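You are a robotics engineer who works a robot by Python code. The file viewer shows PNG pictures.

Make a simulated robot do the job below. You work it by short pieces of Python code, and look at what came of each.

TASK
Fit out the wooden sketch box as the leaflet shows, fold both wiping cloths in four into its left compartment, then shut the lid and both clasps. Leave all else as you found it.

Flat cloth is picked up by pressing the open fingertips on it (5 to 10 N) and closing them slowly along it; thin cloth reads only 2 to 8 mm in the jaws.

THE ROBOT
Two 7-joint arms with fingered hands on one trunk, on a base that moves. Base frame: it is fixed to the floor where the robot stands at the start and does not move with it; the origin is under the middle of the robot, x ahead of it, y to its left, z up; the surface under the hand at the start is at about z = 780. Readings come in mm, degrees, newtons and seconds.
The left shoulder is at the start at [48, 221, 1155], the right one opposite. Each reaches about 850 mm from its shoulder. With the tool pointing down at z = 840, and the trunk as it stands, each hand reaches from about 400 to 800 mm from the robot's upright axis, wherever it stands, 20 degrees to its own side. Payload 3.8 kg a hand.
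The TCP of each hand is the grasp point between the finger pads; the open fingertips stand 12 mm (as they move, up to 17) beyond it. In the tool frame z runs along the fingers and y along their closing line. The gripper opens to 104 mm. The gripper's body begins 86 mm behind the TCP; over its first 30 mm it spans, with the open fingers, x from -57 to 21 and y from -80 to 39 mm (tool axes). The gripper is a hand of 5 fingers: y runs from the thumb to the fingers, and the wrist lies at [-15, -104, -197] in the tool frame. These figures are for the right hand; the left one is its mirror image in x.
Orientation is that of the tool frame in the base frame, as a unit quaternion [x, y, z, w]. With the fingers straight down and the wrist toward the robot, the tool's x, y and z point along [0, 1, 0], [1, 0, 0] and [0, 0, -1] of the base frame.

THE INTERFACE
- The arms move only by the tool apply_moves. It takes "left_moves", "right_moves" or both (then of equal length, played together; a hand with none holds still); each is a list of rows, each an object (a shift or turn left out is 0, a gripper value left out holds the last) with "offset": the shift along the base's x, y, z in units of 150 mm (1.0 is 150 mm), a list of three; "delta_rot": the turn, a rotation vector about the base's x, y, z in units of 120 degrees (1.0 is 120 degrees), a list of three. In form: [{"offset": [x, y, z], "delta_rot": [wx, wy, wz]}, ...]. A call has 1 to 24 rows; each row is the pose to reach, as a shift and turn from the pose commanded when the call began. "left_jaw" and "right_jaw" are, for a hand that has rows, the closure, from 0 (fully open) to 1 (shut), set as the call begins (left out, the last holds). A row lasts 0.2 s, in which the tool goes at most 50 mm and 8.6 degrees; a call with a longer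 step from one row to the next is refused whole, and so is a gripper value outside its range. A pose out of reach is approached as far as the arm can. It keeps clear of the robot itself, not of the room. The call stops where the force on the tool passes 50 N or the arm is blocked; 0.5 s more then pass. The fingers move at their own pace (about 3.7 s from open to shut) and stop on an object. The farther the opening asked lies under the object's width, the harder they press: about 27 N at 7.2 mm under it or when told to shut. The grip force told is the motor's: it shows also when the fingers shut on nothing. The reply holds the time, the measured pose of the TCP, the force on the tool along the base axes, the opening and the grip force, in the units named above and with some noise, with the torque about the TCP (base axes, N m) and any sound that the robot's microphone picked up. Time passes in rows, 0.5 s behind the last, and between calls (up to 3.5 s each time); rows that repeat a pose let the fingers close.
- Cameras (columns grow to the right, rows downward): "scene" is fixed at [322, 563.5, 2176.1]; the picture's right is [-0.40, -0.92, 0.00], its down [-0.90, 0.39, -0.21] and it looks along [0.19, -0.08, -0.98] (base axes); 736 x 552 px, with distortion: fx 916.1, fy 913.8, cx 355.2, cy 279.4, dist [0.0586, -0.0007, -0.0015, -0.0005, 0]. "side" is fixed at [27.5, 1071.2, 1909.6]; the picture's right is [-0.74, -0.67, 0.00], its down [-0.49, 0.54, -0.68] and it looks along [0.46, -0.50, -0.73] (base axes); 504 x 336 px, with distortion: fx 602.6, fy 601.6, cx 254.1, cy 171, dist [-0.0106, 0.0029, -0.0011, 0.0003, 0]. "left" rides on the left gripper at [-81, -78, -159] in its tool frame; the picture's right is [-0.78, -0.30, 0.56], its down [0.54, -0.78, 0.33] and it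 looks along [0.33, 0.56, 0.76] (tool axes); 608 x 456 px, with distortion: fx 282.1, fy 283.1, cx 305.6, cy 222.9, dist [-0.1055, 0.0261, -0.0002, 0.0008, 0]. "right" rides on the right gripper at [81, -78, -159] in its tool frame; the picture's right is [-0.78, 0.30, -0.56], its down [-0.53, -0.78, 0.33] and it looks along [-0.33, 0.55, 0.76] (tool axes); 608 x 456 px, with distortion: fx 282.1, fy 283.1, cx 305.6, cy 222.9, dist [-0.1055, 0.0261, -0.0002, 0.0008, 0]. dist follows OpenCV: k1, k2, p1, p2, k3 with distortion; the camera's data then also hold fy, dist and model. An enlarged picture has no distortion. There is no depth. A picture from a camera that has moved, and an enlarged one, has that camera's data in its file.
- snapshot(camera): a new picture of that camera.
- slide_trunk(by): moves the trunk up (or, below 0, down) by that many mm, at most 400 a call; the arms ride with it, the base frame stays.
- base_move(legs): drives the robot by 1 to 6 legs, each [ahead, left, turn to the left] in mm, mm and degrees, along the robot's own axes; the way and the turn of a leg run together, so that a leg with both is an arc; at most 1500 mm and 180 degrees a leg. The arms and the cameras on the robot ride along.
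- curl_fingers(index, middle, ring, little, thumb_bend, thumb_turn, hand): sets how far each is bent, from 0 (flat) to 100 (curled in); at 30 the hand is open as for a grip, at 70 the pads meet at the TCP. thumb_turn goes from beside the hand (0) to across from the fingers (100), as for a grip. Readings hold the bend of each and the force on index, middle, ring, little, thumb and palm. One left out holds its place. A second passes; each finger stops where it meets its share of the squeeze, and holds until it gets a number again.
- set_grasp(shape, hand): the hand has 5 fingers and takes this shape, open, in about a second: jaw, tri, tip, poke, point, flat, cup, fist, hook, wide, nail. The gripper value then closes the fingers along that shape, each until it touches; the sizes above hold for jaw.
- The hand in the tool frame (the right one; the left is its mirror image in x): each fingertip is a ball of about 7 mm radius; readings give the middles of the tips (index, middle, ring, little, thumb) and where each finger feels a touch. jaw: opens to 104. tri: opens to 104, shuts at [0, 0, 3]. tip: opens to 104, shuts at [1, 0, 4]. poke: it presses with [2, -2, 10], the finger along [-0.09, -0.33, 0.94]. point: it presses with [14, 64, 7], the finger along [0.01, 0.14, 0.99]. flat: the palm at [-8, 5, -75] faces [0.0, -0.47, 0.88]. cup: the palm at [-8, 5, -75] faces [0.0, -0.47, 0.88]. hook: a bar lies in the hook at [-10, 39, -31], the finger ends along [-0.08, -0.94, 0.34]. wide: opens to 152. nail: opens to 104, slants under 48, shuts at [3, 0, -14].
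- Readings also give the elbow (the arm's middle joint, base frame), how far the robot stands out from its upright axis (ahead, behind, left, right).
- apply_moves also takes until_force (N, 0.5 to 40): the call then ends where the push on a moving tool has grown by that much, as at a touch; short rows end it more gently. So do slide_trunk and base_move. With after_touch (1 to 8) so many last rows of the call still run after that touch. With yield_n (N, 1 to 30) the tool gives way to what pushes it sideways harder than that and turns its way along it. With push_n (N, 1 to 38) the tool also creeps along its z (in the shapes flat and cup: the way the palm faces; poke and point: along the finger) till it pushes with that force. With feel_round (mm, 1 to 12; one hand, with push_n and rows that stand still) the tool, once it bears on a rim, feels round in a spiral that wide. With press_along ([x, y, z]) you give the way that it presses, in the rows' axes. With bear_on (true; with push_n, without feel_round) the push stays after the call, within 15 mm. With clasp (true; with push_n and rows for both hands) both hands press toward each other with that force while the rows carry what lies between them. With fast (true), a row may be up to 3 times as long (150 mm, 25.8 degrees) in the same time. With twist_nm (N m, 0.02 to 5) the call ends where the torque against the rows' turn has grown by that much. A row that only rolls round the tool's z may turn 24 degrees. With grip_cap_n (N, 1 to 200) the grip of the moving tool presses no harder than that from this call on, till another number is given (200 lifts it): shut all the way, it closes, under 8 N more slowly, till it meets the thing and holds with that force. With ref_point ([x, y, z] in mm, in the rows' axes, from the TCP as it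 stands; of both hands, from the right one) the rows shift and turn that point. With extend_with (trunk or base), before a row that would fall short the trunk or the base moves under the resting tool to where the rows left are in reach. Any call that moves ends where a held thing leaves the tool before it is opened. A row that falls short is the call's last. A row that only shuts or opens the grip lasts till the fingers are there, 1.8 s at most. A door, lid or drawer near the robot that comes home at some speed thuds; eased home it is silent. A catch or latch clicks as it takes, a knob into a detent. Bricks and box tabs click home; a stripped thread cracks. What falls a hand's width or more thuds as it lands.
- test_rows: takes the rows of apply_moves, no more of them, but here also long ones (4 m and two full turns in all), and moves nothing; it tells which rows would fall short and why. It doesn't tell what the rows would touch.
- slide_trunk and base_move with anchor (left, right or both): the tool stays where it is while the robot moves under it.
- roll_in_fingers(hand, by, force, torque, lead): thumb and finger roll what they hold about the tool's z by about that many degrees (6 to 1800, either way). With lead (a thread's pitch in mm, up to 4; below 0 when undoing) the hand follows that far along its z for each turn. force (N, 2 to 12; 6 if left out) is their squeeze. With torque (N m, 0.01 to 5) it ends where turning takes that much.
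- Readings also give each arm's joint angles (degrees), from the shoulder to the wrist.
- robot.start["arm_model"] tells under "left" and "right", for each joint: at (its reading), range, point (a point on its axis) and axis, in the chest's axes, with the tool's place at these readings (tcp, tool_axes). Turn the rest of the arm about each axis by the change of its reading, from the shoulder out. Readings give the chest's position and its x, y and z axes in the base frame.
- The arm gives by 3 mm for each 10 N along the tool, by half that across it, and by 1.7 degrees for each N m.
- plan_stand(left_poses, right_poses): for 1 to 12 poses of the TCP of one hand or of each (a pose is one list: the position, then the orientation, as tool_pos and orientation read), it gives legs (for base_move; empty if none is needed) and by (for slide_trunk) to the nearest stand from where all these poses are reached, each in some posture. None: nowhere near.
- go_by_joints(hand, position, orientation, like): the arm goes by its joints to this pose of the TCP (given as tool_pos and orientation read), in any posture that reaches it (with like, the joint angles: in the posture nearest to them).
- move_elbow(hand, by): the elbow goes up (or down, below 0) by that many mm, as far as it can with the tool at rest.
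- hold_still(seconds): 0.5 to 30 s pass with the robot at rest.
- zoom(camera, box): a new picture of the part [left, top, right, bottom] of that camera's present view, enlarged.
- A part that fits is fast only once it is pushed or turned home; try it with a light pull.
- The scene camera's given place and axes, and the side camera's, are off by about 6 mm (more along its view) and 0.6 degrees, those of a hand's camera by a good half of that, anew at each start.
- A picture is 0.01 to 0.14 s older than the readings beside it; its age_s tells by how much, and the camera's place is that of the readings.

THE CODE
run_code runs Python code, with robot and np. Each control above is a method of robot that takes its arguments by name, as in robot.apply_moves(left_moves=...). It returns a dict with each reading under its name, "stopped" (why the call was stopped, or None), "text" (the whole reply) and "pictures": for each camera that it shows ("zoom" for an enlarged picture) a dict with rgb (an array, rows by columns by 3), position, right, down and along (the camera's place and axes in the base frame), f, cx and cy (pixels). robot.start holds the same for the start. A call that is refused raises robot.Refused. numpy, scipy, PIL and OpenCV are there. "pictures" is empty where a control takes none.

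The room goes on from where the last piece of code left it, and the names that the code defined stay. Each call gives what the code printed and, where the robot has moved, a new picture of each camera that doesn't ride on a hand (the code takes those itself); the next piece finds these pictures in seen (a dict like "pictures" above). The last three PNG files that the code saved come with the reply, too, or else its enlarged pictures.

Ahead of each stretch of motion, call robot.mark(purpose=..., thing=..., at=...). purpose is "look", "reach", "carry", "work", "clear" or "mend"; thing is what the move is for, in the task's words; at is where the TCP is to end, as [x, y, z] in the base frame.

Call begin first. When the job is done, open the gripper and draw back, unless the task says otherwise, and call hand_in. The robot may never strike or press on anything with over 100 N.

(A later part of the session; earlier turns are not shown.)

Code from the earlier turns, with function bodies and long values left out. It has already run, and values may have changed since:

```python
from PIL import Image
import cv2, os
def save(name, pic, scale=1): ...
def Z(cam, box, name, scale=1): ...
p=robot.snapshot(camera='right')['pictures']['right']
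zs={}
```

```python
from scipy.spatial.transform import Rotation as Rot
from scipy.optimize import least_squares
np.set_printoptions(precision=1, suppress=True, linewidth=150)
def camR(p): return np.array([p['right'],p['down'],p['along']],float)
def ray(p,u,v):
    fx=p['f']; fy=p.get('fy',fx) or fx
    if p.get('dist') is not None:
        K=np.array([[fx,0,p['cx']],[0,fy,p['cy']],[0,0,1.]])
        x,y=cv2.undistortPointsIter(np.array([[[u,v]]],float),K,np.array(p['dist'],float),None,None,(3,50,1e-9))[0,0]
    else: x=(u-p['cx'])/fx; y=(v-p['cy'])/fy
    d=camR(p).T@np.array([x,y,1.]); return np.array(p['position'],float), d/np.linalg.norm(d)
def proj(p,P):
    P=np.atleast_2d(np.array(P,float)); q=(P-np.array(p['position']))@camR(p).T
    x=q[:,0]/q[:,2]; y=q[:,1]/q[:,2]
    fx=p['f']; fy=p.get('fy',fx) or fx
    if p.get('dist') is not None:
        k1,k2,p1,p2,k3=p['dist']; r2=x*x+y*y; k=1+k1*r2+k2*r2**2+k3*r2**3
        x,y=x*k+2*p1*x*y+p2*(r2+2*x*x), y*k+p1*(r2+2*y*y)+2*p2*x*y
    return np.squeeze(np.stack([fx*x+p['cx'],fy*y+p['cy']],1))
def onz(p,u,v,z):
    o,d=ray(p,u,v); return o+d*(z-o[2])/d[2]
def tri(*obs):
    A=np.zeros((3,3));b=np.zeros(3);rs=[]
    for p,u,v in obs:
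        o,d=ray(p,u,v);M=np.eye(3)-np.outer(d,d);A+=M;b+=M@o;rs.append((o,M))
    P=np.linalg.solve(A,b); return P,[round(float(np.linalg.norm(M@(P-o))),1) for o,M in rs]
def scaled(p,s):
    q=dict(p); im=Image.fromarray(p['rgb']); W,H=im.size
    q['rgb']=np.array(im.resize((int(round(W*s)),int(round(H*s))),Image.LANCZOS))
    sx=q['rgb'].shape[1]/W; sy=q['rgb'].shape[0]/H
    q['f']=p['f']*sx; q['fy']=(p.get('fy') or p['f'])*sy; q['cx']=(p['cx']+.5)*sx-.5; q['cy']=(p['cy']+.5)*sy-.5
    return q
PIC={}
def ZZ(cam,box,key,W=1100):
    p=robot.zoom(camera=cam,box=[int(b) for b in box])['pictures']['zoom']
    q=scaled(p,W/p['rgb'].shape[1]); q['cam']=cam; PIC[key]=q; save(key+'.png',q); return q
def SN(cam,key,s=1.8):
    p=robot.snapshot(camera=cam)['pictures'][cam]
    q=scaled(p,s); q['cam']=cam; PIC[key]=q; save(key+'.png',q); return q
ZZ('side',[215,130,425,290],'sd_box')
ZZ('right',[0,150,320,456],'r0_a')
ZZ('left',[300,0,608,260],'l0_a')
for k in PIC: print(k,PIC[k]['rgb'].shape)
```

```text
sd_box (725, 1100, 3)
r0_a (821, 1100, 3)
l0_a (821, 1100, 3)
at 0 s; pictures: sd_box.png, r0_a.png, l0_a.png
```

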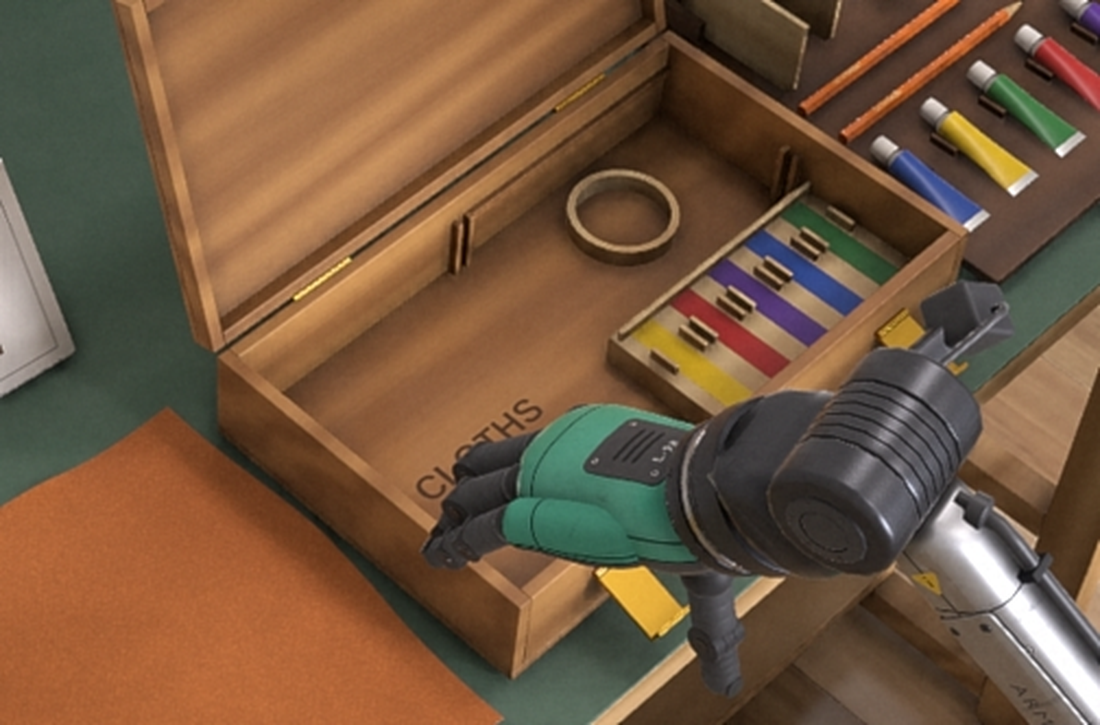

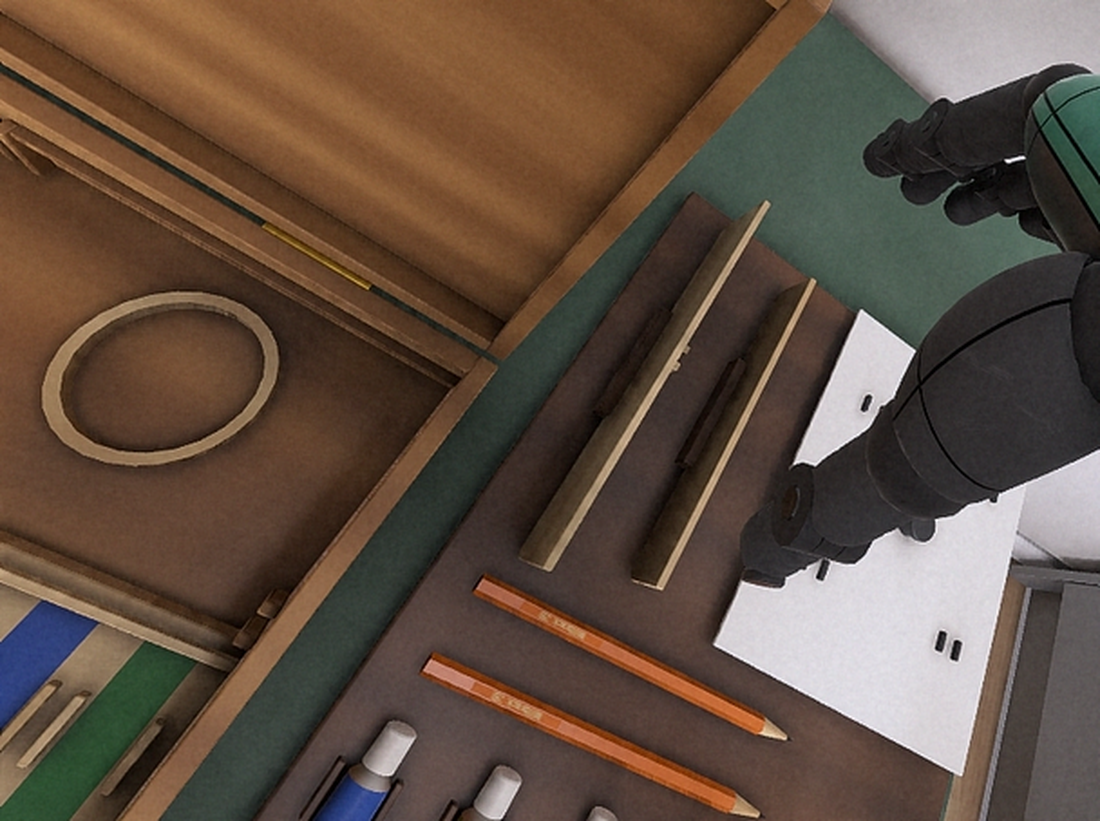

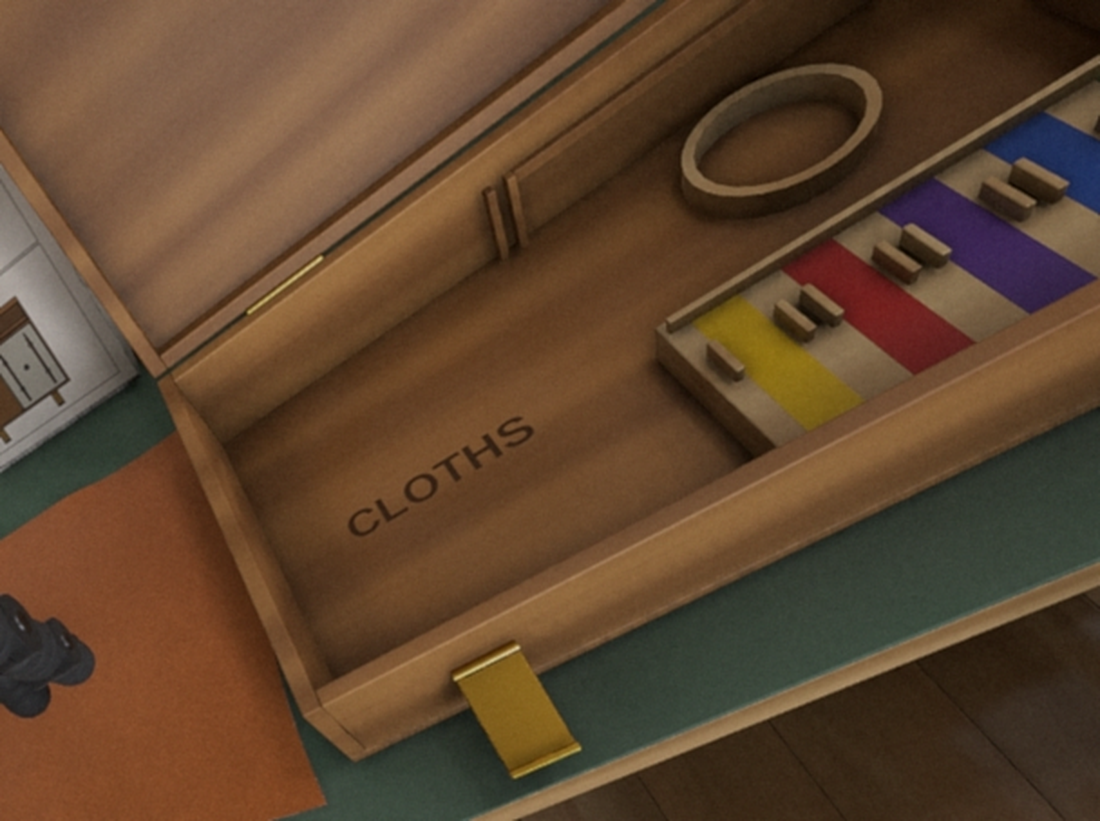

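```python
for k in ['box','tray','tray2']: PIC['sc_'+k]=scaled(zs[k],1.7); PIC['sc_'+k]['cam']='scene'
sb,sd,l0,r0=PIC['sc_box'],PIC['sd_box'],PIC['l0_a'],PIC['r0_a']
F={'A':[(sb,174,395),(sd,218,356),(l0,159,381)],
'B':[(sb,902,156),(sd,668,32),(r0,497,366)],
'C':[(sb,1077,584),(sd,967,234)],
'D':[(sb,326,850),(sd,524,600),(l0,305,716)],
'h1':[(sb,290,355),(sd,294,298),(l0,248,313)],
'h2':[(sb,375,327),(sd,351,260),(l0,323,257)],
'h3':[(sb,707,217),(sd,556,109),(r0,264,225)],
'h4':[(sb,790,190),(sd,605,76),(r0,371,288)],
}
for k,o in F.items():
    print(k,tri(*o), 'sc+sd',tri(o[0],o[1]), ('sc+hand',tri(o[0],o[2])) if len(o)>2 else '')
```

```text
A (array([626.2, 424.7, 841.8]), [14.1, 12.0, 4.8]) sc+sd (array([633.2, 416.8, 817.5]), [11.4, 11.4]) ('sc+hand', (array([613.3, 420. , 859.2]), [5.0, 5.0]))
B (array([600.4,  72.6, 831.9]), [16.2, 11.9, 4.8]) sc+sd (array([605.7,  59.7, 814.6]), [13.3, 13.3]) ('sc+hand', (array([585.2,  80.5, 889.6]), [5.6, 5.6]))
C (array([392.5,  77.3, 814.4]), [13.2, 13.2]) sc+sd (array([392.5,  77.3, 814.4]), [13.2, 13.2]) 
D (array([414.7, 443.1, 848. ]), [13.1, 10.4, 4.0]) sc+sd (array([414.9, 439.6, 837.1]), [11.3, 11.3]) ('sc+hand', (array([402.4, 438.1, 880.1]), [0.5, 0.5]))
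h1 (array([622.8, 370.3, 841.7]), [15.1, 11.8, 4.8]) sc+sd (array([629.8, 360.6, 817.8]), [12.0, 12.0]) ('sc+hand', (array([610.3, 367.3, 858. ]), [7.0, 7.0]))
h2 (array([619.8, 329.4, 840.2]), [15.0, 11.6, 5.2]) sc+sd (array([626.7, 318.7, 815.4]), [11.7, 11.7]) ('sc+hand', (array([608.2, 327.5, 855.9]), [7.6, 7.6]))
h3 (array([607.4, 169.3, 839. ]), [15.4, 11.7, 4.4]) sc+sd (array([613.7, 156.6, 818.1]), [12.4, 12.4]) ('sc+hand', (array([597.5, 165.5, 870.5]), [5.0, 5.0]))
h4 (array([604.7, 128.2, 835.9]), [15.7, 11.4, 4.8]) sc+sd (array([610.7, 114.8, 815.6]), [12.5, 12.5]) ('sc+hand', (array([593.2, 127.9, 875.9]), [5.2, 5.2]))
at 0 s; pictures: none, as the robot has not moved
```

```python
ZZ('side',[335,70,475,185],'sd_tray',1200)
ZZ('side',[310,150,410,230],'sd_rack',1200)
ZZ('scene',[495,195,645,365],'sc_rack',1300)
```

```text
at 0 s; pictures: sd_tray.png, sd_rack.png, sc_rack.png
```

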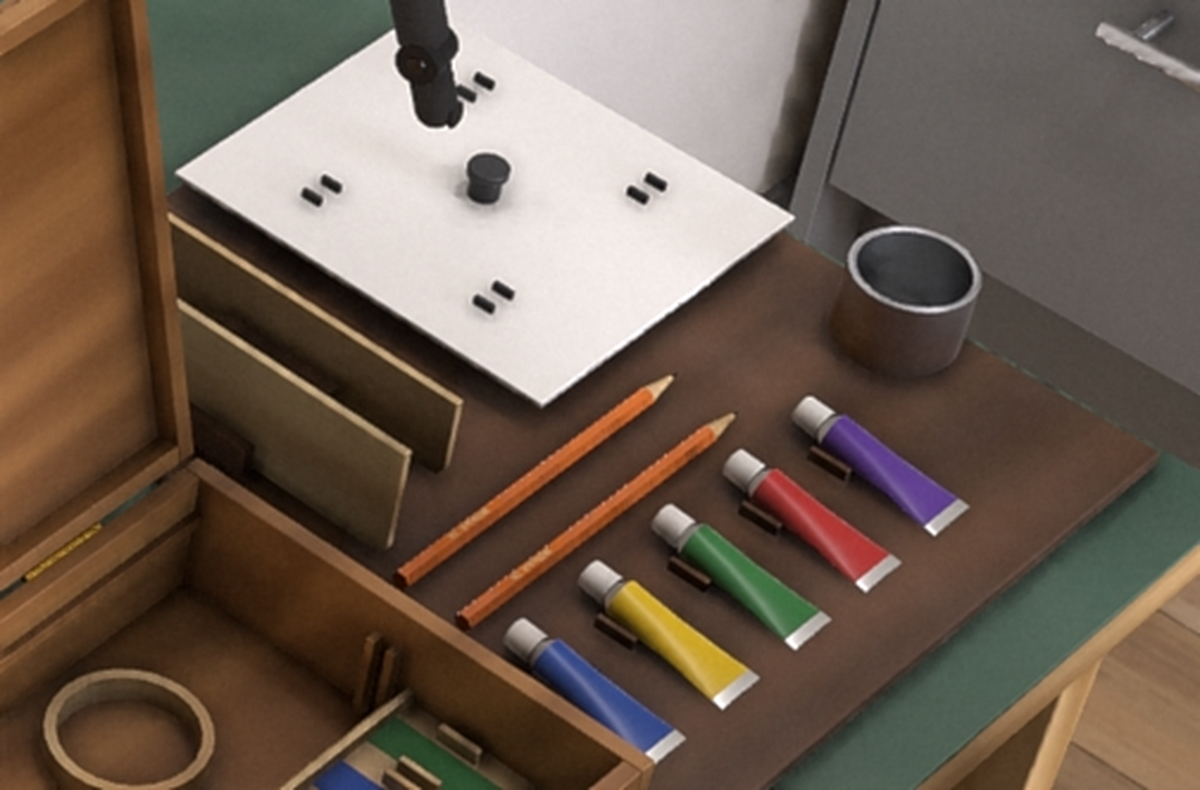

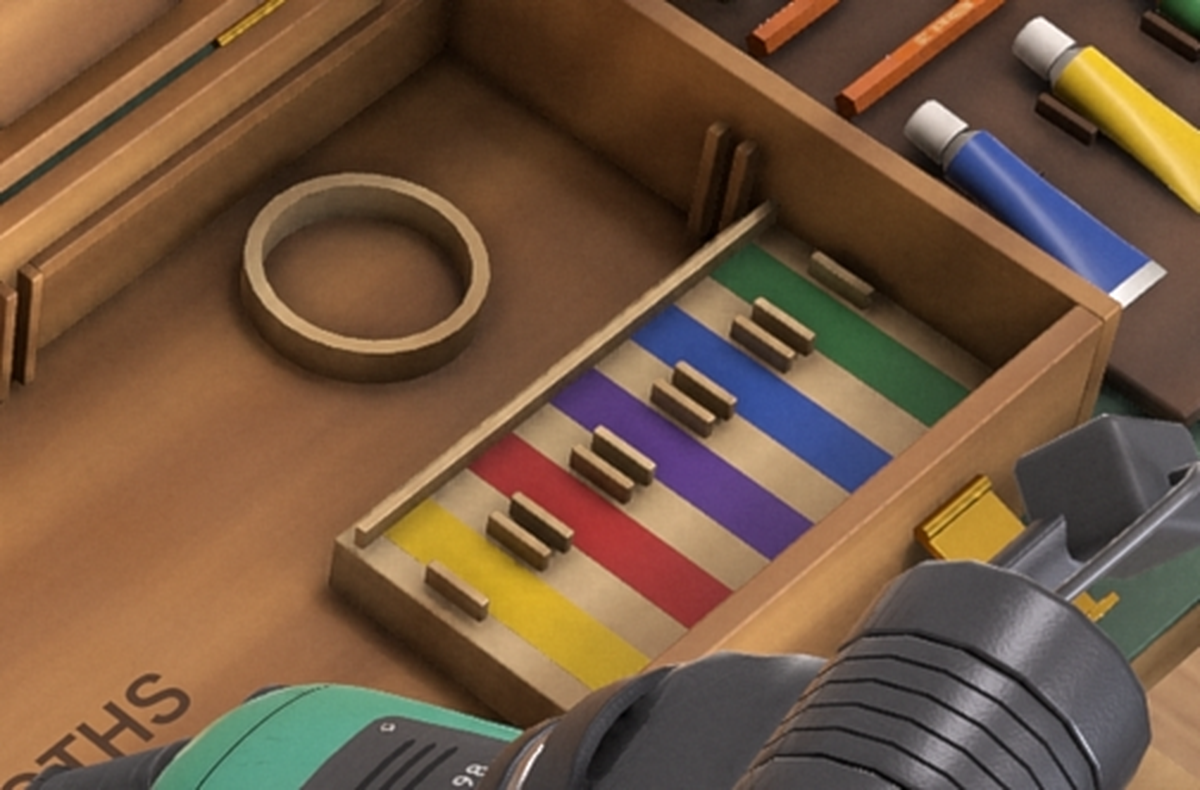

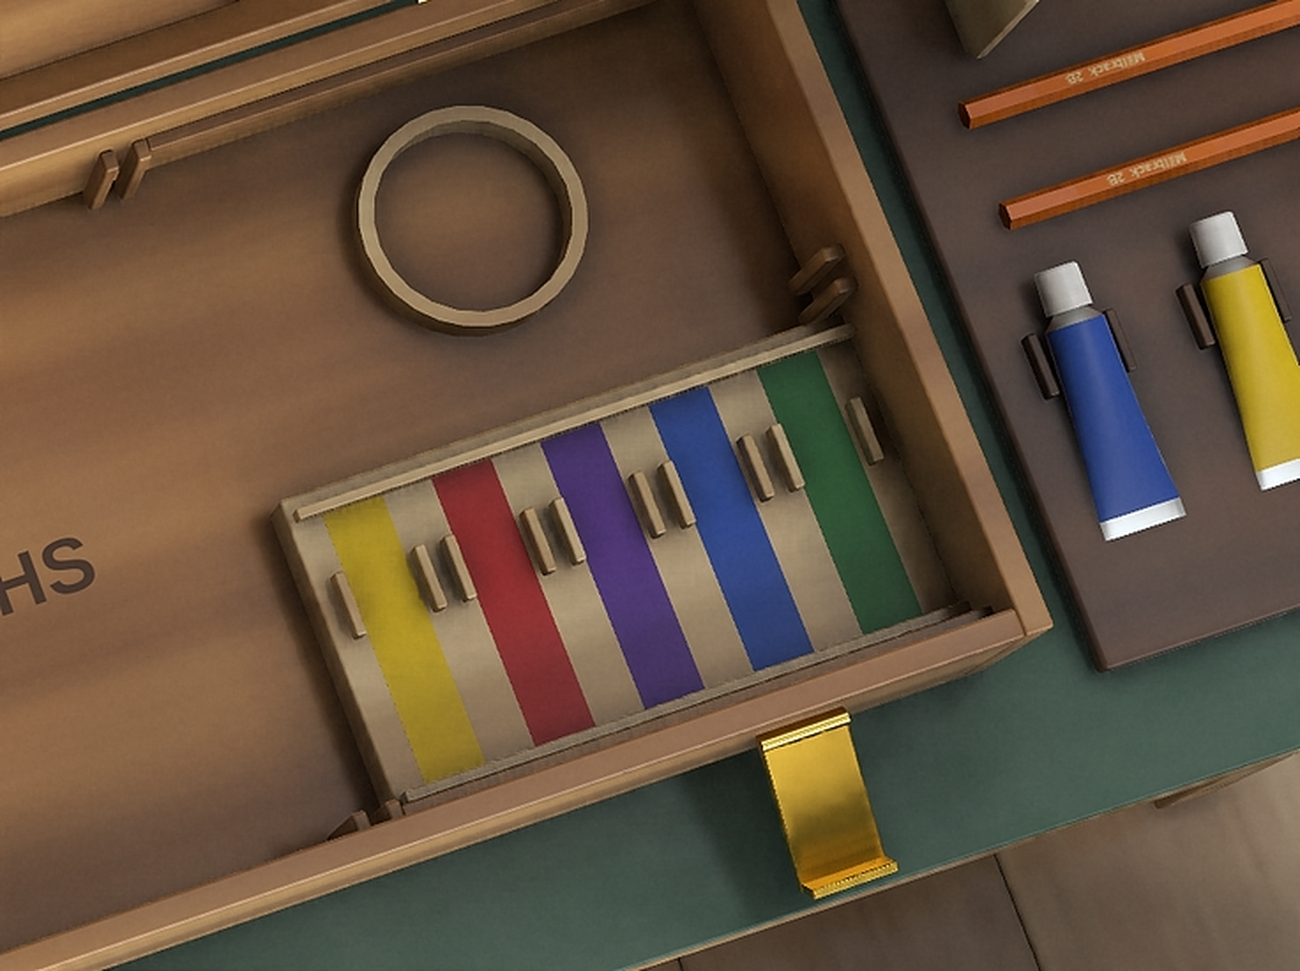

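```python
ZZ('side',[30,190,330,336],'sd_cloth',1200)
ZZ('scene',[20,190,420,540],'sc_cloth',1300)
ZZ('left',[120,60,440,340],'l0_b',1200)
```

```text
at 0 s; pictures: sd_cloth.png, sc_cloth.png, l0_b.png
```

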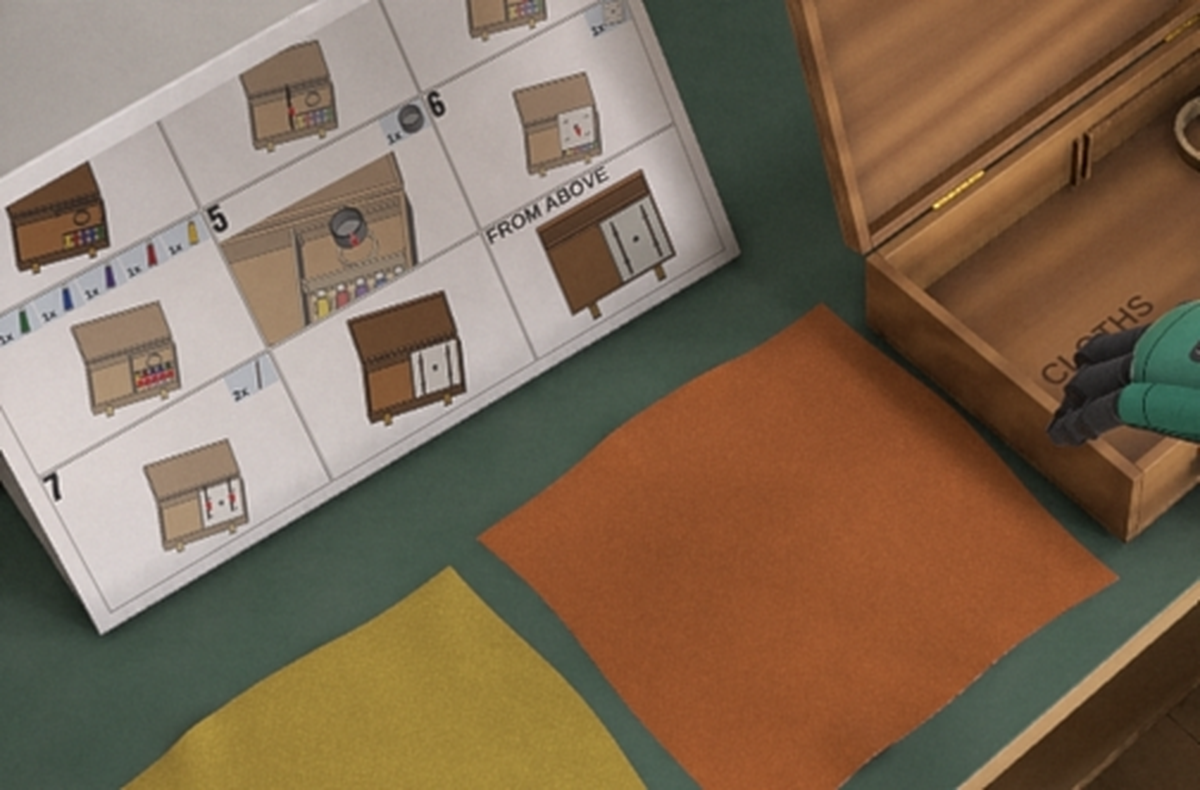

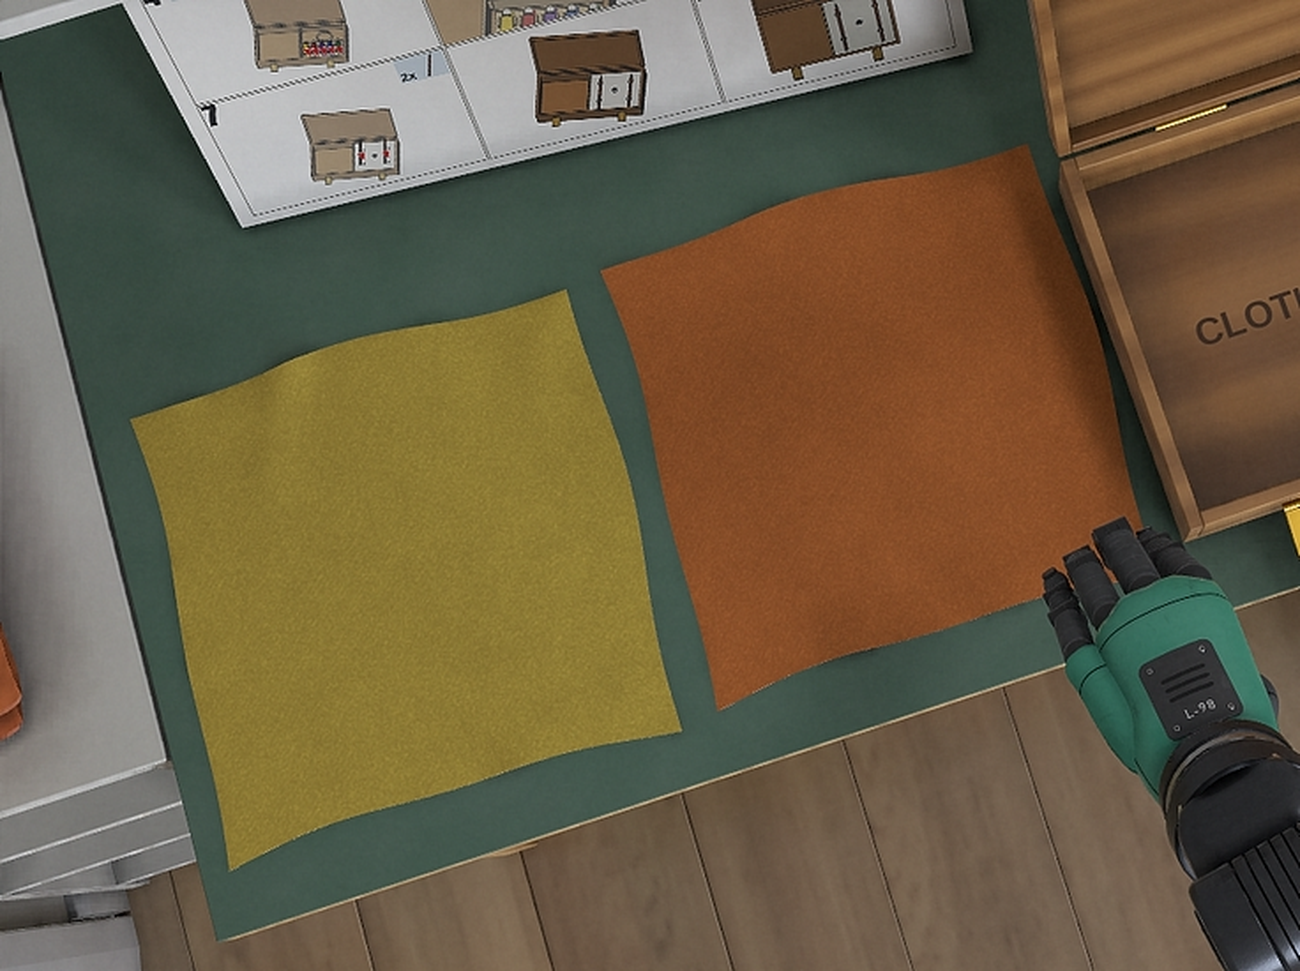

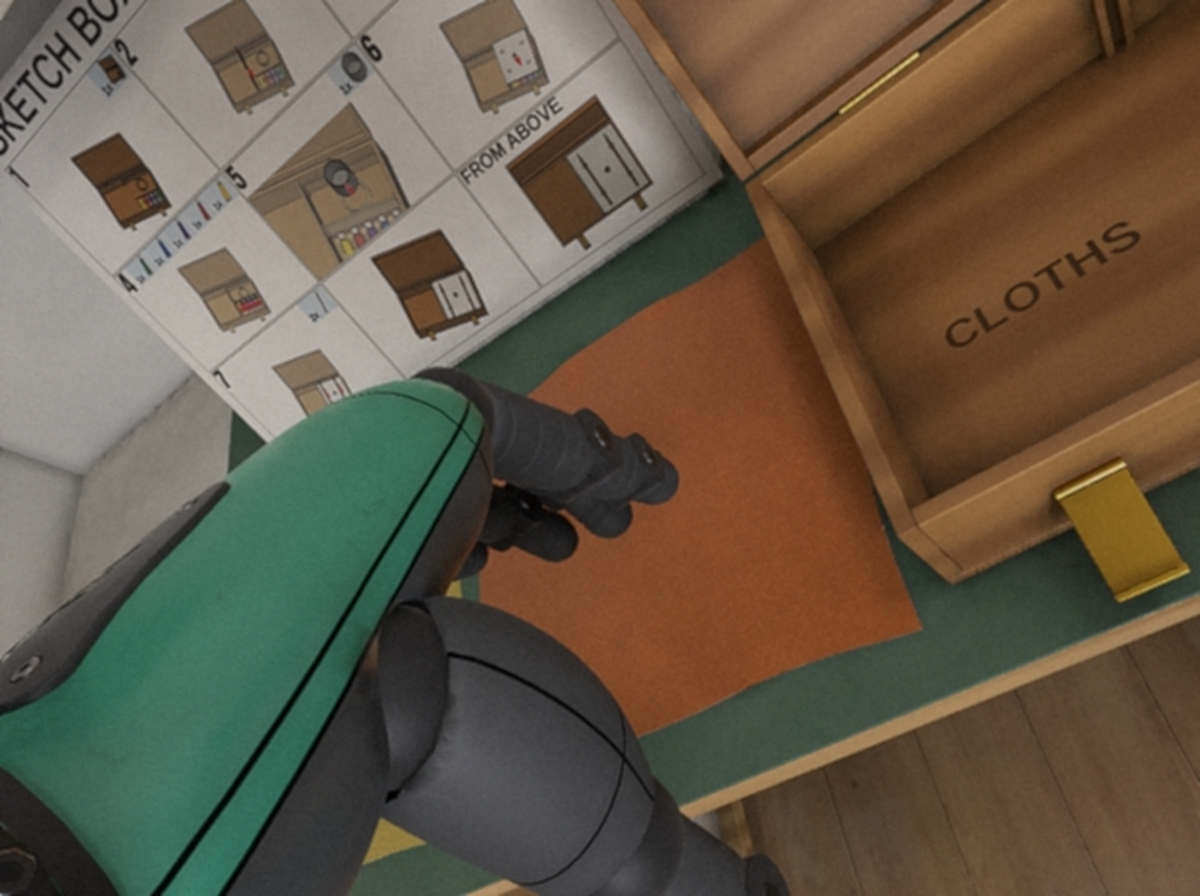

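```python
OBS=[]
def add(key,**pts):
    for n,(u,v) in pts.items(): OBS.append((key,n,float(u),float(v)))
add('sc_box',A=(174,395),B=(902,156),C=(1077,584),h1=(290,355),h2=(375,327),h3=(707,217),h4=(790,190),ring=(739,343))
add('sd_box',A=(218,356),B=(668,32),C=(967,234),D=(524,600),Db=(513,678),h1=(294,298),h2=(351,260),h3=(556,109),h4=(605,76),ring=(623,211))
add('l0_a',A=(159,381),D=(305,716),Db=(354,761),h1=(248,313),h2=(323,257),oFR=(326,805),sy1=(693,324),sy2=(738,295),sr1=(783,269),sr2=(832,239),sp1=(879,210),sp2=(932,178))
add('r0_a',B=(497,366),h3=(264,225),h4=(371,288),pen1=(790,740),pen2=(761,817),plFL=(713,644),ldF=(549,570),sdF=(661,588),ldB=(767,202),sdB=(813,279),plBL=(862,310),plFR=(959,776))
add('sc_tray2',pen1=(1200,130),pen2=(1244,233),plFL=(960,124),ldF=(673,205),sdF=(817,121),tb1=(746,757),tb2=(829,731),ty1=(906,705),ty2=(988,679),tg1=(1065,654),tg2=(1146,627))
add('sc_tray',ldF=(672,903),sdF=(816,819),sdB=(582,255),plFL=(960,822))
add('sd_tray',pen1=(677,373),pen2=(737,412),plFL=(541,404),plBL=(176,173),plFR=(795,217),ldF=(408,453),sdF=(459,402),tb2=(685,738),ty1=(722,709),ty2=(759,678),tg1=(794,649),tg2=(831,619),B=(194,458))
add('sd_rack',sy1=(383,535),sy2=(429,499),sr1=(467,467),sr2=(512,433),sp1=(550,402),sp2=(593,367),ring=(366,263),C=(1120,305))
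add('sc_rack',sy1=(324,515),sy2=(383,496),sr1=(433,479),sr2=(492,460),sp1=(541,443),sp2=(599,424),ring=(473,216),C=(1054,626))
add('sd_cloth',oBR=(822,304),oBL=(478,539),oFR=(1119,577),yBR=(451,566),lfL=(101,634),lfR=(741,254),g1=(536,358),g2=(330,480),g3=(483,230),g4=(271,348),g5=(423,91),g6=(204,207))
add('sc_cloth',oBR=(1028,145),oBL=(601,270),yBR=(567,290),lfL=(243,228),lfR=(972,52),g1=(724,102),g2=(489,159),g4=(444,47))
add('l0_b',oFR=(921,629),g1=(542,287),g3=(456,172),g4=(322,283),g5=(361,35),g6=(222,169),Db=(950,583))
LEVEL=[['A','B','C','D'],['h1','h2','h3','h4'],['sy1','sy2','sr1','sr2','sp1','sp2'],['oBR','oBL','oFR','yBR','Db'],['tb1','tb2','ty1','ty2','tg1','tg2'],['plFL','plBL','plFR'],['ldF','ldB'],['sdF','sdB']]
for k in PIC: PIC[k].setdefault('pose', k.split('_')[0] if PIC[k]['cam'] in('left','right') else None)
CORR={c:np.zeros(6) for c in ['scene','side','left','right']}
POSEC={}
def corr(p,c=None,t=None):
    c=CORR[p['cam']] if c is None else c
    if t is None: t=POSEC.get(p.get('pose'),np.zeros(3))
    R=camR(p); q=dict(p)
    R2=Rot.from_rotvec(np.radians(c[3:])).as_matrix()@R
    q['position']=np.array(p['position'])+R.T@c[:3]+t
    q['right'],q['down'],q['along']=R2
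    return q
KNOWN={}  # name:(xyz, sigma xyz)
PTS={}
def bundle(verbose=True,posesig=1.5):
    names=sorted({o[1] for o in OBS}); 
    cnt={n:len({(PIC[o[0]]['cam'],PIC[o[0]].get('pose')) for o in OBS if o[1]==n}) for n in names}
    names=[n for n in names if cnt[n]>=2 or n in KNOWN]
    obs=[o for o in OBS if o[1] in names]
    cams=list(CORR); poses=sorted({PIC[o[0]]['pose'] for o in obs if PIC[o[0]].get('pose')})
    P0=np.array([KNOWN[n][0] if cnt[n]<2 else tri(*[(corr(PIC[o[0]]),o[2],o[3]) for o in obs if o[1]==n])[0] for n in names])
    x0=np.concatenate([np.concatenate([CORR[c] for c in cams]),np.zeros(3*len(poses)),P0.ravel()])
    keys=sorted({o[0] for o in obs}); idx={n:i for i,n in enumerate(names)}
    by={k:([idx[o[1]] for o in obs if o[0]==k],np.array([o[2:] for o in obs if o[0]==k])) for k in keys}
    def un(x):
        return {c:x[6*i:6*i+6] for i,c in enumerate(cams)},{p:x[24+3*i:27+3*i] for i,p in enumerate(poses)},x[24+3*len(poses):].reshape(-1,3)
    def res(x,det=False):
        C,T,P=un(x); r=[];D=[]
        for k in keys:
            p=PIC[k]; q=corr(p,C[p['cam']],T.get(p.get('pose'),np.zeros(3))); ii,uv=by[k]
            e=(np.atleast_2d(proj(q,P[ii]))-uv); r.append(e.ravel()/2.0)
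            if det: D+=[(k,names[i],np.round(ee,1)) for i,ee in zip(ii,e) if np.linalg.norm(ee)>3.5]
        for c in cams:
            s=np.array([4,4,7,.5,.5,.5]) if c in('scene','side') else np.array([2,2,3,.3,.3,.3])
            r.append(C[c]/s)
        for p in poses: r.append(T[p]/posesig)
        for g in LEVEL:
            z=[P[idx[n],2] for n in g if n in idx]
            if len(z)>1: r.append((np.array(z)-np.mean(z))/0.7)
        for n,(xyz,s) in KNOWN.items():
            if n in idx: r.append((P[idx[n]]-np.array(xyz))/np.array(s))
        return D if det else np.concatenate(r)
    s=least_squares(res,x0,loss='soft_l1',f_scale=2.0,x_scale='jac')
    C,T,P=un(s.x); CORR.update({c:C[c].copy() for c in C}); POSEC.update(T); PTS.update(dict(zip(names,P)))
    if verbose:
        print('cost',s.cost,len(s.fun)); 
        for c in C: print(c,np.round(C[c],2).tolist())
        print(T); print(res(s.x,True))
bundle()
for n in PTS: print(n,PTS[n])
```

```text
cost 18.688322230667765 281
scene [-2.76, 0.08, 1.22, -0.24, 0.6, -0.35]
side [2.03, -1.65, -3.41, -0.24, -0.26, -0.56]
left [1.01, -0.28, -0.46, 0.1, -0.16, 0.25]
right [-0.59, -0.57, -0.21, 0.25, -0.14, 0.06]
{'l0': array([-0.1, -0.6, -0.2]), 'r0': array([ 0.1,  0.4, -0. ])}
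[('sd_box', 'C', array([ 1.8, -4.1])), ('sd_box', 'D', array([-0.8,  3.7]))]
A [630.2 425.5 842.6]
B [599.6  77.9 842.5]
C [390.6  95.8 842. ]
D [420.8 441.8 842.9]
Db [421.  443.7 781.8]
g1 [749.5 580.  794.8]
g2 [772.3 713.4 795. ]
g3 [791.3 571.4 870.3]
g4 [814.3 704.6 870.6]
g5 [838.8 560.8 944.3]
g6 [857.2 696.1 948. ]
h1 [625.8 371.2 843.7]
h2 [621.8 330.8 843.5]
h3 [608.1 171.9 844. ]
h4 [604.6 131.6 843.7]
ldF [542.3  22.3 842. ]
lfL [793.3 855.  785.6]
lfR [722.  439.6 785.8]
oBL [690.4 679.9 781.7]
oBR [660.6 432.4 781.7]
oFR [410.2 463.7 781.7]
pen1 [ 512.1 -136.5  792.3]
pen2 [ 482.1 -133.5  791.7]
plBL [729.1 -94.3 802.9]
plFL [537.9 -73.7 803. ]
plFR [ 521.2 -239.6  803. ]
ring [556.9 171.3 798.2]
sdB [715.6 -44.6 828.4]
sdF [550.  -28.2 828.3]
sp1 [491.9 183.8 804.3]
sp2 [490.5 167.6 804.3]
sr1 [494.7 214.6 804.1]
sr2 [493.1 198.2 804.1]
sy1 [497.4 245.6 803.8]
sy2 [495.9 229.1 804.1]
tb2 [406.1  29.7 788.3]
tg1 [399.5 -36.8 788.3]
tg2 [397.3 -59.8 788.3]
ty1 [404.    7.8 788.2]
ty2 [401.6 -15.1 788.3]
yBR [687.8 701.5 781.7]
at 0 s; pictures: none, as the robot has not moved
```

```python
def setbox():
    global BO,BR,YAW
    A,B,C,D=[PTS[n] for n in 'ABCD']
    BO=(A+B+C+D)/4; BO[2]=0
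    ey=(A-B)+(D-C); ex=(A-D)+(B-C)
    YAW=np.degrees(np.arctan2(-ey[0],ey[1]))*0.7+0.3*np.degrees(np.arctan2(ex[1],ex[0]))
    BR=Rot.from_euler('z',YAW,degrees=True).as_matrix()
setbox(); print(BO,YAW)
def W(u,v,z): return BO+BR@np.array([u,v,z],float)
def Bx(P): return BR.T@(np.array(P,float)-BO)
def cp(k): return corr(PIC[k])
def T(*obs):
    P,e=tri(*[(cp(k),u,v) for k,u,v in obs]); return Bx(P),e
def Oz(k,u,v,z): return Bx(onz(cp(k),u,v,z))
for n in PTS: print(n,Bx(PTS[n]))
def zoom_at(cam,P,half,key,Wd=1000):
    p=robot.snapshot(camera=cam)['pictures'][cam]; p['cam']=cam
    u,v=proj(corr(p),P); H,Wi=p['rgb'].shape[:2]
    hw=half; hh=half*H/Wi
    u=np.clip(u,hw,Wi-hw); v=np.clip(v,hh,H-hh)
    q=ZZ(cam,[u-hw,v-hh,u+hw,v+hh],key,Wd); q['pose']=key.split('_')[0] if cam in('left','right') else None
    return q
zoom_at('scene',W(97,0,815),40,'sc_slotB')
zoom_at('scene',W(-97,0,815),40,'sc_slotF')
zoom_at('right',(PTS['ldF']+np.array([95,-10,-10])),75,'r0_div',1200)
```

```text
[510.3 260.3   0. ] -4.911500062685665
A [105.4 174.9 842.6]
B [ 104.6 -174.   842.5]
C [-105.2 -174.1  842. ]
D [-104.7  173.2  842.9]
Db [-104.6  175.1  781.8]
g1 [211.  339.  794.8]
g2 [222.3 473.9 795. ]
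g3 [253.4 334.  870.3]
g4 [264.8 468.7 870.6]
g5 [301.6 327.6 944.3]
g6 [308.4 464.  948. ]
h1 [105.5 120.5 843.7]
h2 [105.   79.8 843.5]
h3 [105.1 -79.7 844. ]
h4 [ 105.  -120.1  843.7]
ldF [  52.3 -234.4  842. ]
lfL [231.  616.8 785.6]
lfR [195.6 196.8 785.8]
oBL [143.5 433.6 781.7]
oBR [135.  184.4 781.7]
oFR [-117.2  194.1  781.7]
pen1 [  35.8 -395.2  792.3]
pen2 [   5.6 -394.7  791.7]
plBL [ 248.4 -334.6  802.9]
plFL [  56.1 -330.4  803. ]
plFR [  53.7 -497.1  803. ]
ring [ 54.1 -84.6 798.2]
sdB [ 230.7 -286.1  828.4]
sdF [  64.3 -284.   828.3]
sp1 [-11.8 -77.7 804.3]
sp2 [-11.8 -94.  804.3]
sr1 [-11.6 -46.8 804.1]
sr2 [-11.8 -63.3 804.1]
sy1 [-11.5 -15.7 803.8]
sy2 [-11.7 -32.2 804.1]
tb2 [ -84.1 -238.7  788.3]
tg1 [ -85.  -305.5  788.3]
tg2 [ -85.2 -328.6  788.3]
ty1 [ -84.3 -260.6  788.2]
ty2 [ -84.7 -283.6  788.3]
yBR [139.1 454.8 781.7]
at 0 s; pictures: sc_slotB.png, sc_slotF.png, r0_div.png
```

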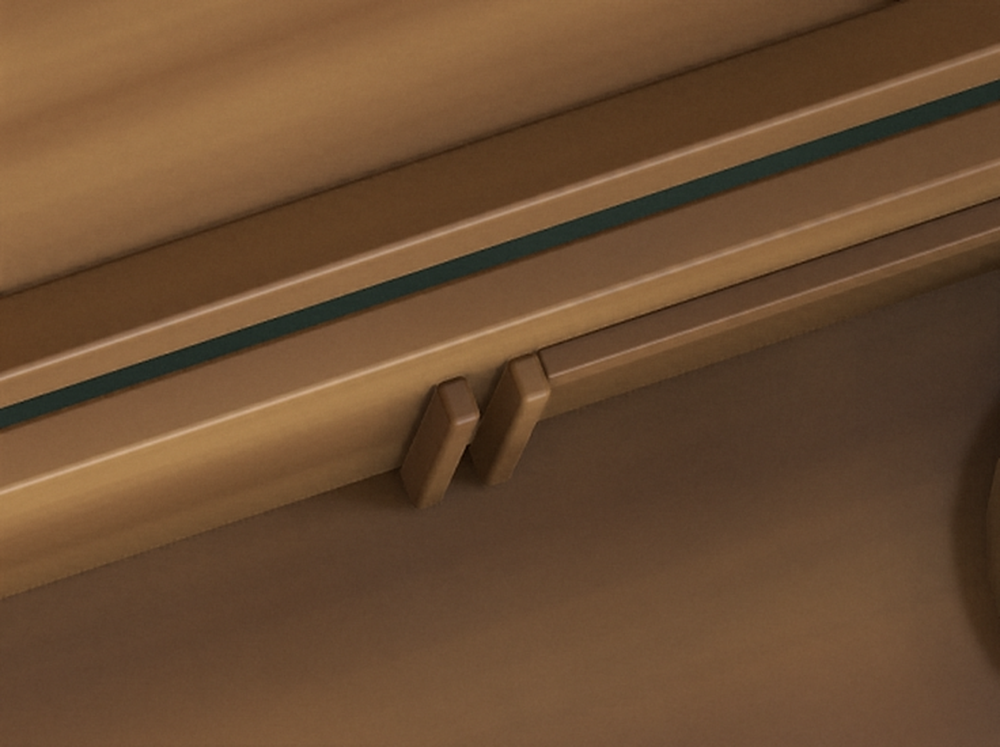

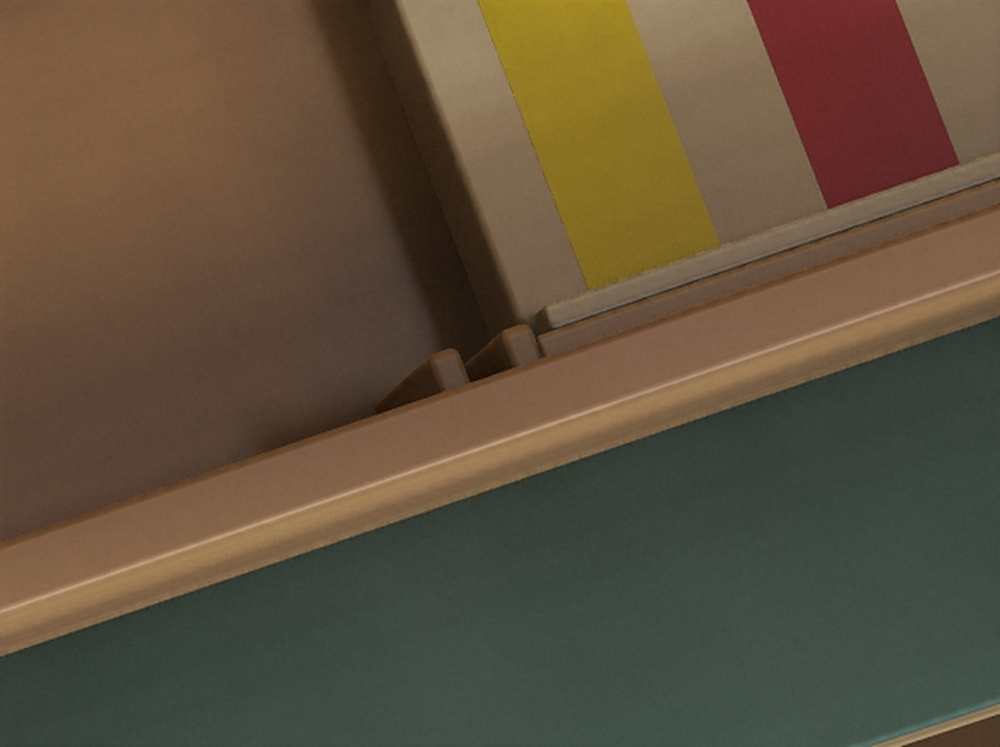

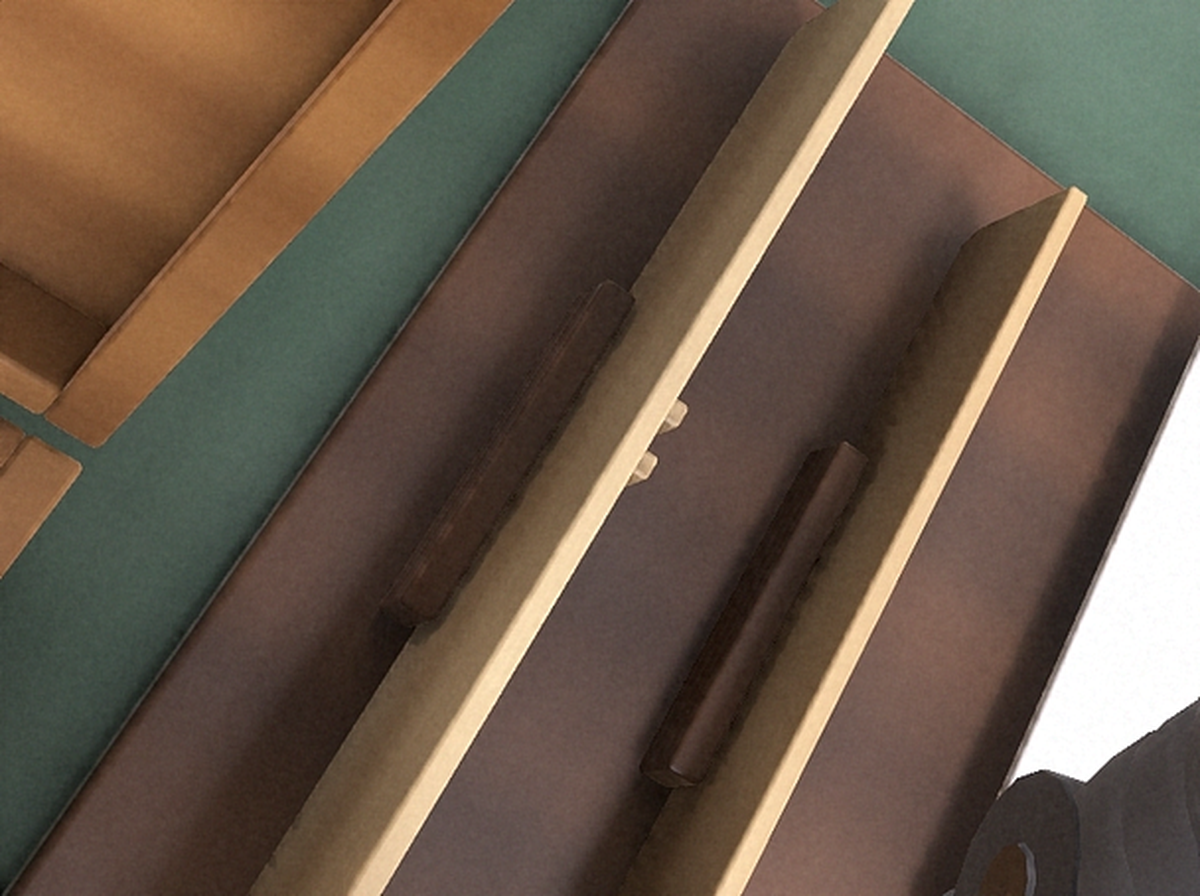

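```python
print('ribB L',T(('sc_slotB',458,398),('l0_a',489,191)))
print('ribB R',T(('sc_slotB',529,373),('l0_a',511,177)))
for z in (825,): 
    for uv in [(440,381),(466,376),(479,414),(452,422),(508,363),(536,353),(550,390),(523,398)]: print(Oz('sc_slotB',*uv,z))
    print('front');
    for uv in [(431,355),(457,348),(500,330),(527,324)]: print(Oz('sc_slotF',*uv,z))
print('right ribs',T(('sc_rack',832,253),('sd_rack',719,129)),T(('sc_rack',843,286),('sd_rack',748,147)))
print('ld',[Oz('r0_a',*uv,842) for uv in [(549,570),(767,202)]], [Oz('r0_div',*uv,842) for uv in [(352,893),(381,893),(891,2),(911,2)]])
print('ldribs',[Oz('r0_div',*uv,825) for uv in [(678,410),(648,462)]])
print('sd',[Oz('r0_div',*uv,828.3) for uv in [(715,893),(738,893),(1073,187),(1086,196)]])
print('ld bottom',T(('sc_tray2',618,262),('sd_tray',388,548),('r0_a',521,558)))
print('sd bottom',T(('sc_tray2',773,162),('sd_tray',443,470),('r0_a',633,580)))
print('floor',T(('sc_tray2',319,194),('sd_rack',443,52)))
for a,b in [((335,573),(432,562)),((418,546),(495,511)),((449,536),(518,492)),((527,509),(578,445)),((558,499),(601,426)),((637,473),(659,380)),((668,462),(682,362)),((745,436),(739,316)),((775,424),(761,297)),((853,398),(818,252))]:
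    print('clip',T(('sc_rack',*a),('sd_rack',*b)))
print('rail',T(('sc_rack',295,513),('sd_rack',358,529)),T(('sc_rack',851,330),('sd_rack',769,205)))
print('front rail',Oz('sc_slotF',549,316,811), 'stripe end',Oz('sc_slotF',590,289,804),Oz('sc_slotF',828,208,804))
print('lid corner', T(('sc_tray',504,270),('sd_tray',140,-20)))
ZZ('side',[205,40,365,150],'sd_lid',1200)
ZZ('scene',[335,60,625,260],'sc_lid',1200)
SN('right','r0_full')
```

```text
ribB L (array([ 94.8,   8.5, 825. ]), [0.2, 0.2])
ribB R (array([ 95.3,  -1.3, 823.7]), [0.3, 0.3])
[ 97.6  10.  825. ]
[ 97.2   6.7 825. ]
[ 92.1   6.9 825. ]
[ 92.2  10.4 825. ]
[ 97.1   1.3 825. ]
[ 97.1  -2.4 825. ]
[ 92.2  -2.4 825. ]
[ 92.3   1.1 825. ]
front
[-91.3  10.1 825. ]
[-91.5   6.9 825. ]
[-91.1   1.3 825. ]
[-91.4  -2.  825. ]
right ribs (array([   8.4, -163.7,  825.3]), [0.2, 0.2]) (array([  -1.3, -162.6,  826.8]), [0.3, 0.3])
ld [array([  52., -235.,  842.]), array([ 244.7, -236.3,  842. ])] [array([  77.5, -233.1,  842. ]), array([  79. , -236.4,  842. ]), array([ 230.8, -235.2,  842. ]), array([ 233.2, -238.2,  842. ])]
ldribs [array([ 158.4, -242.9,  825. ]), array([ 149.1, -242.9,  825. ])]
sd [array([ 101. , -282.9,  828.3]), array([ 102.6, -286.1,  828.3]), array([ 230.9, -285. ,  828.3]), array([ 231. , -288. ,  828.3])]
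ld bottom (array([  52.4, -233.8,  792. ]), [0.1, 0.1, 0.1])
sd bottom (array([  64.8, -284.1,  791.6]), [0.2, 0.6, 0.7])
floor (array([  97.8, -167.6,  784.7]), [0.3, 0.3])
clip (array([-28.7, -11.5, 811.8]), [0.7, 0.7])
clip (array([-28.8, -34.7, 812. ]), [0.5, 0.5])
clip (array([-28.9, -43.3, 812.2]), [0.4, 0.4])
clip (array([-28.8, -65.7, 811.8]), [0.6, 0.6])
clip (array([-29. , -74.4, 812.2]), [0.5, 0.5])
clip (array([-29. , -96.8, 811.7]), [0.4, 0.4])
clip (array([ -28.9, -105.8,  811.4]), [0.5, 0.5])
clip (array([ -29. , -127.7,  811.9]), [0.6, 0.6])
clip (array([ -28.7, -136.5,  812.1]), [0.7, 0.7])
clip (array([ -28.9, -158.7,  812.3]), [0.8, 0.8])
rail (array([ -9.6,  -7.1, 811.2]), [0.2, 0.2]) (array([ -10. , -165.3,  810. ]), [0.4, 0.4])
front rail [-90.1  -7.9 811. ] stripe end [-88.  -15.3 804. ] [-88.  -46.2 804. ]
lid corner (array([ 167.7, -185.1, 1024.3]), [1.2, 1.2])
at 0 s; pictures: sd_lid.png, sc_lid.png, r0_full.png
```

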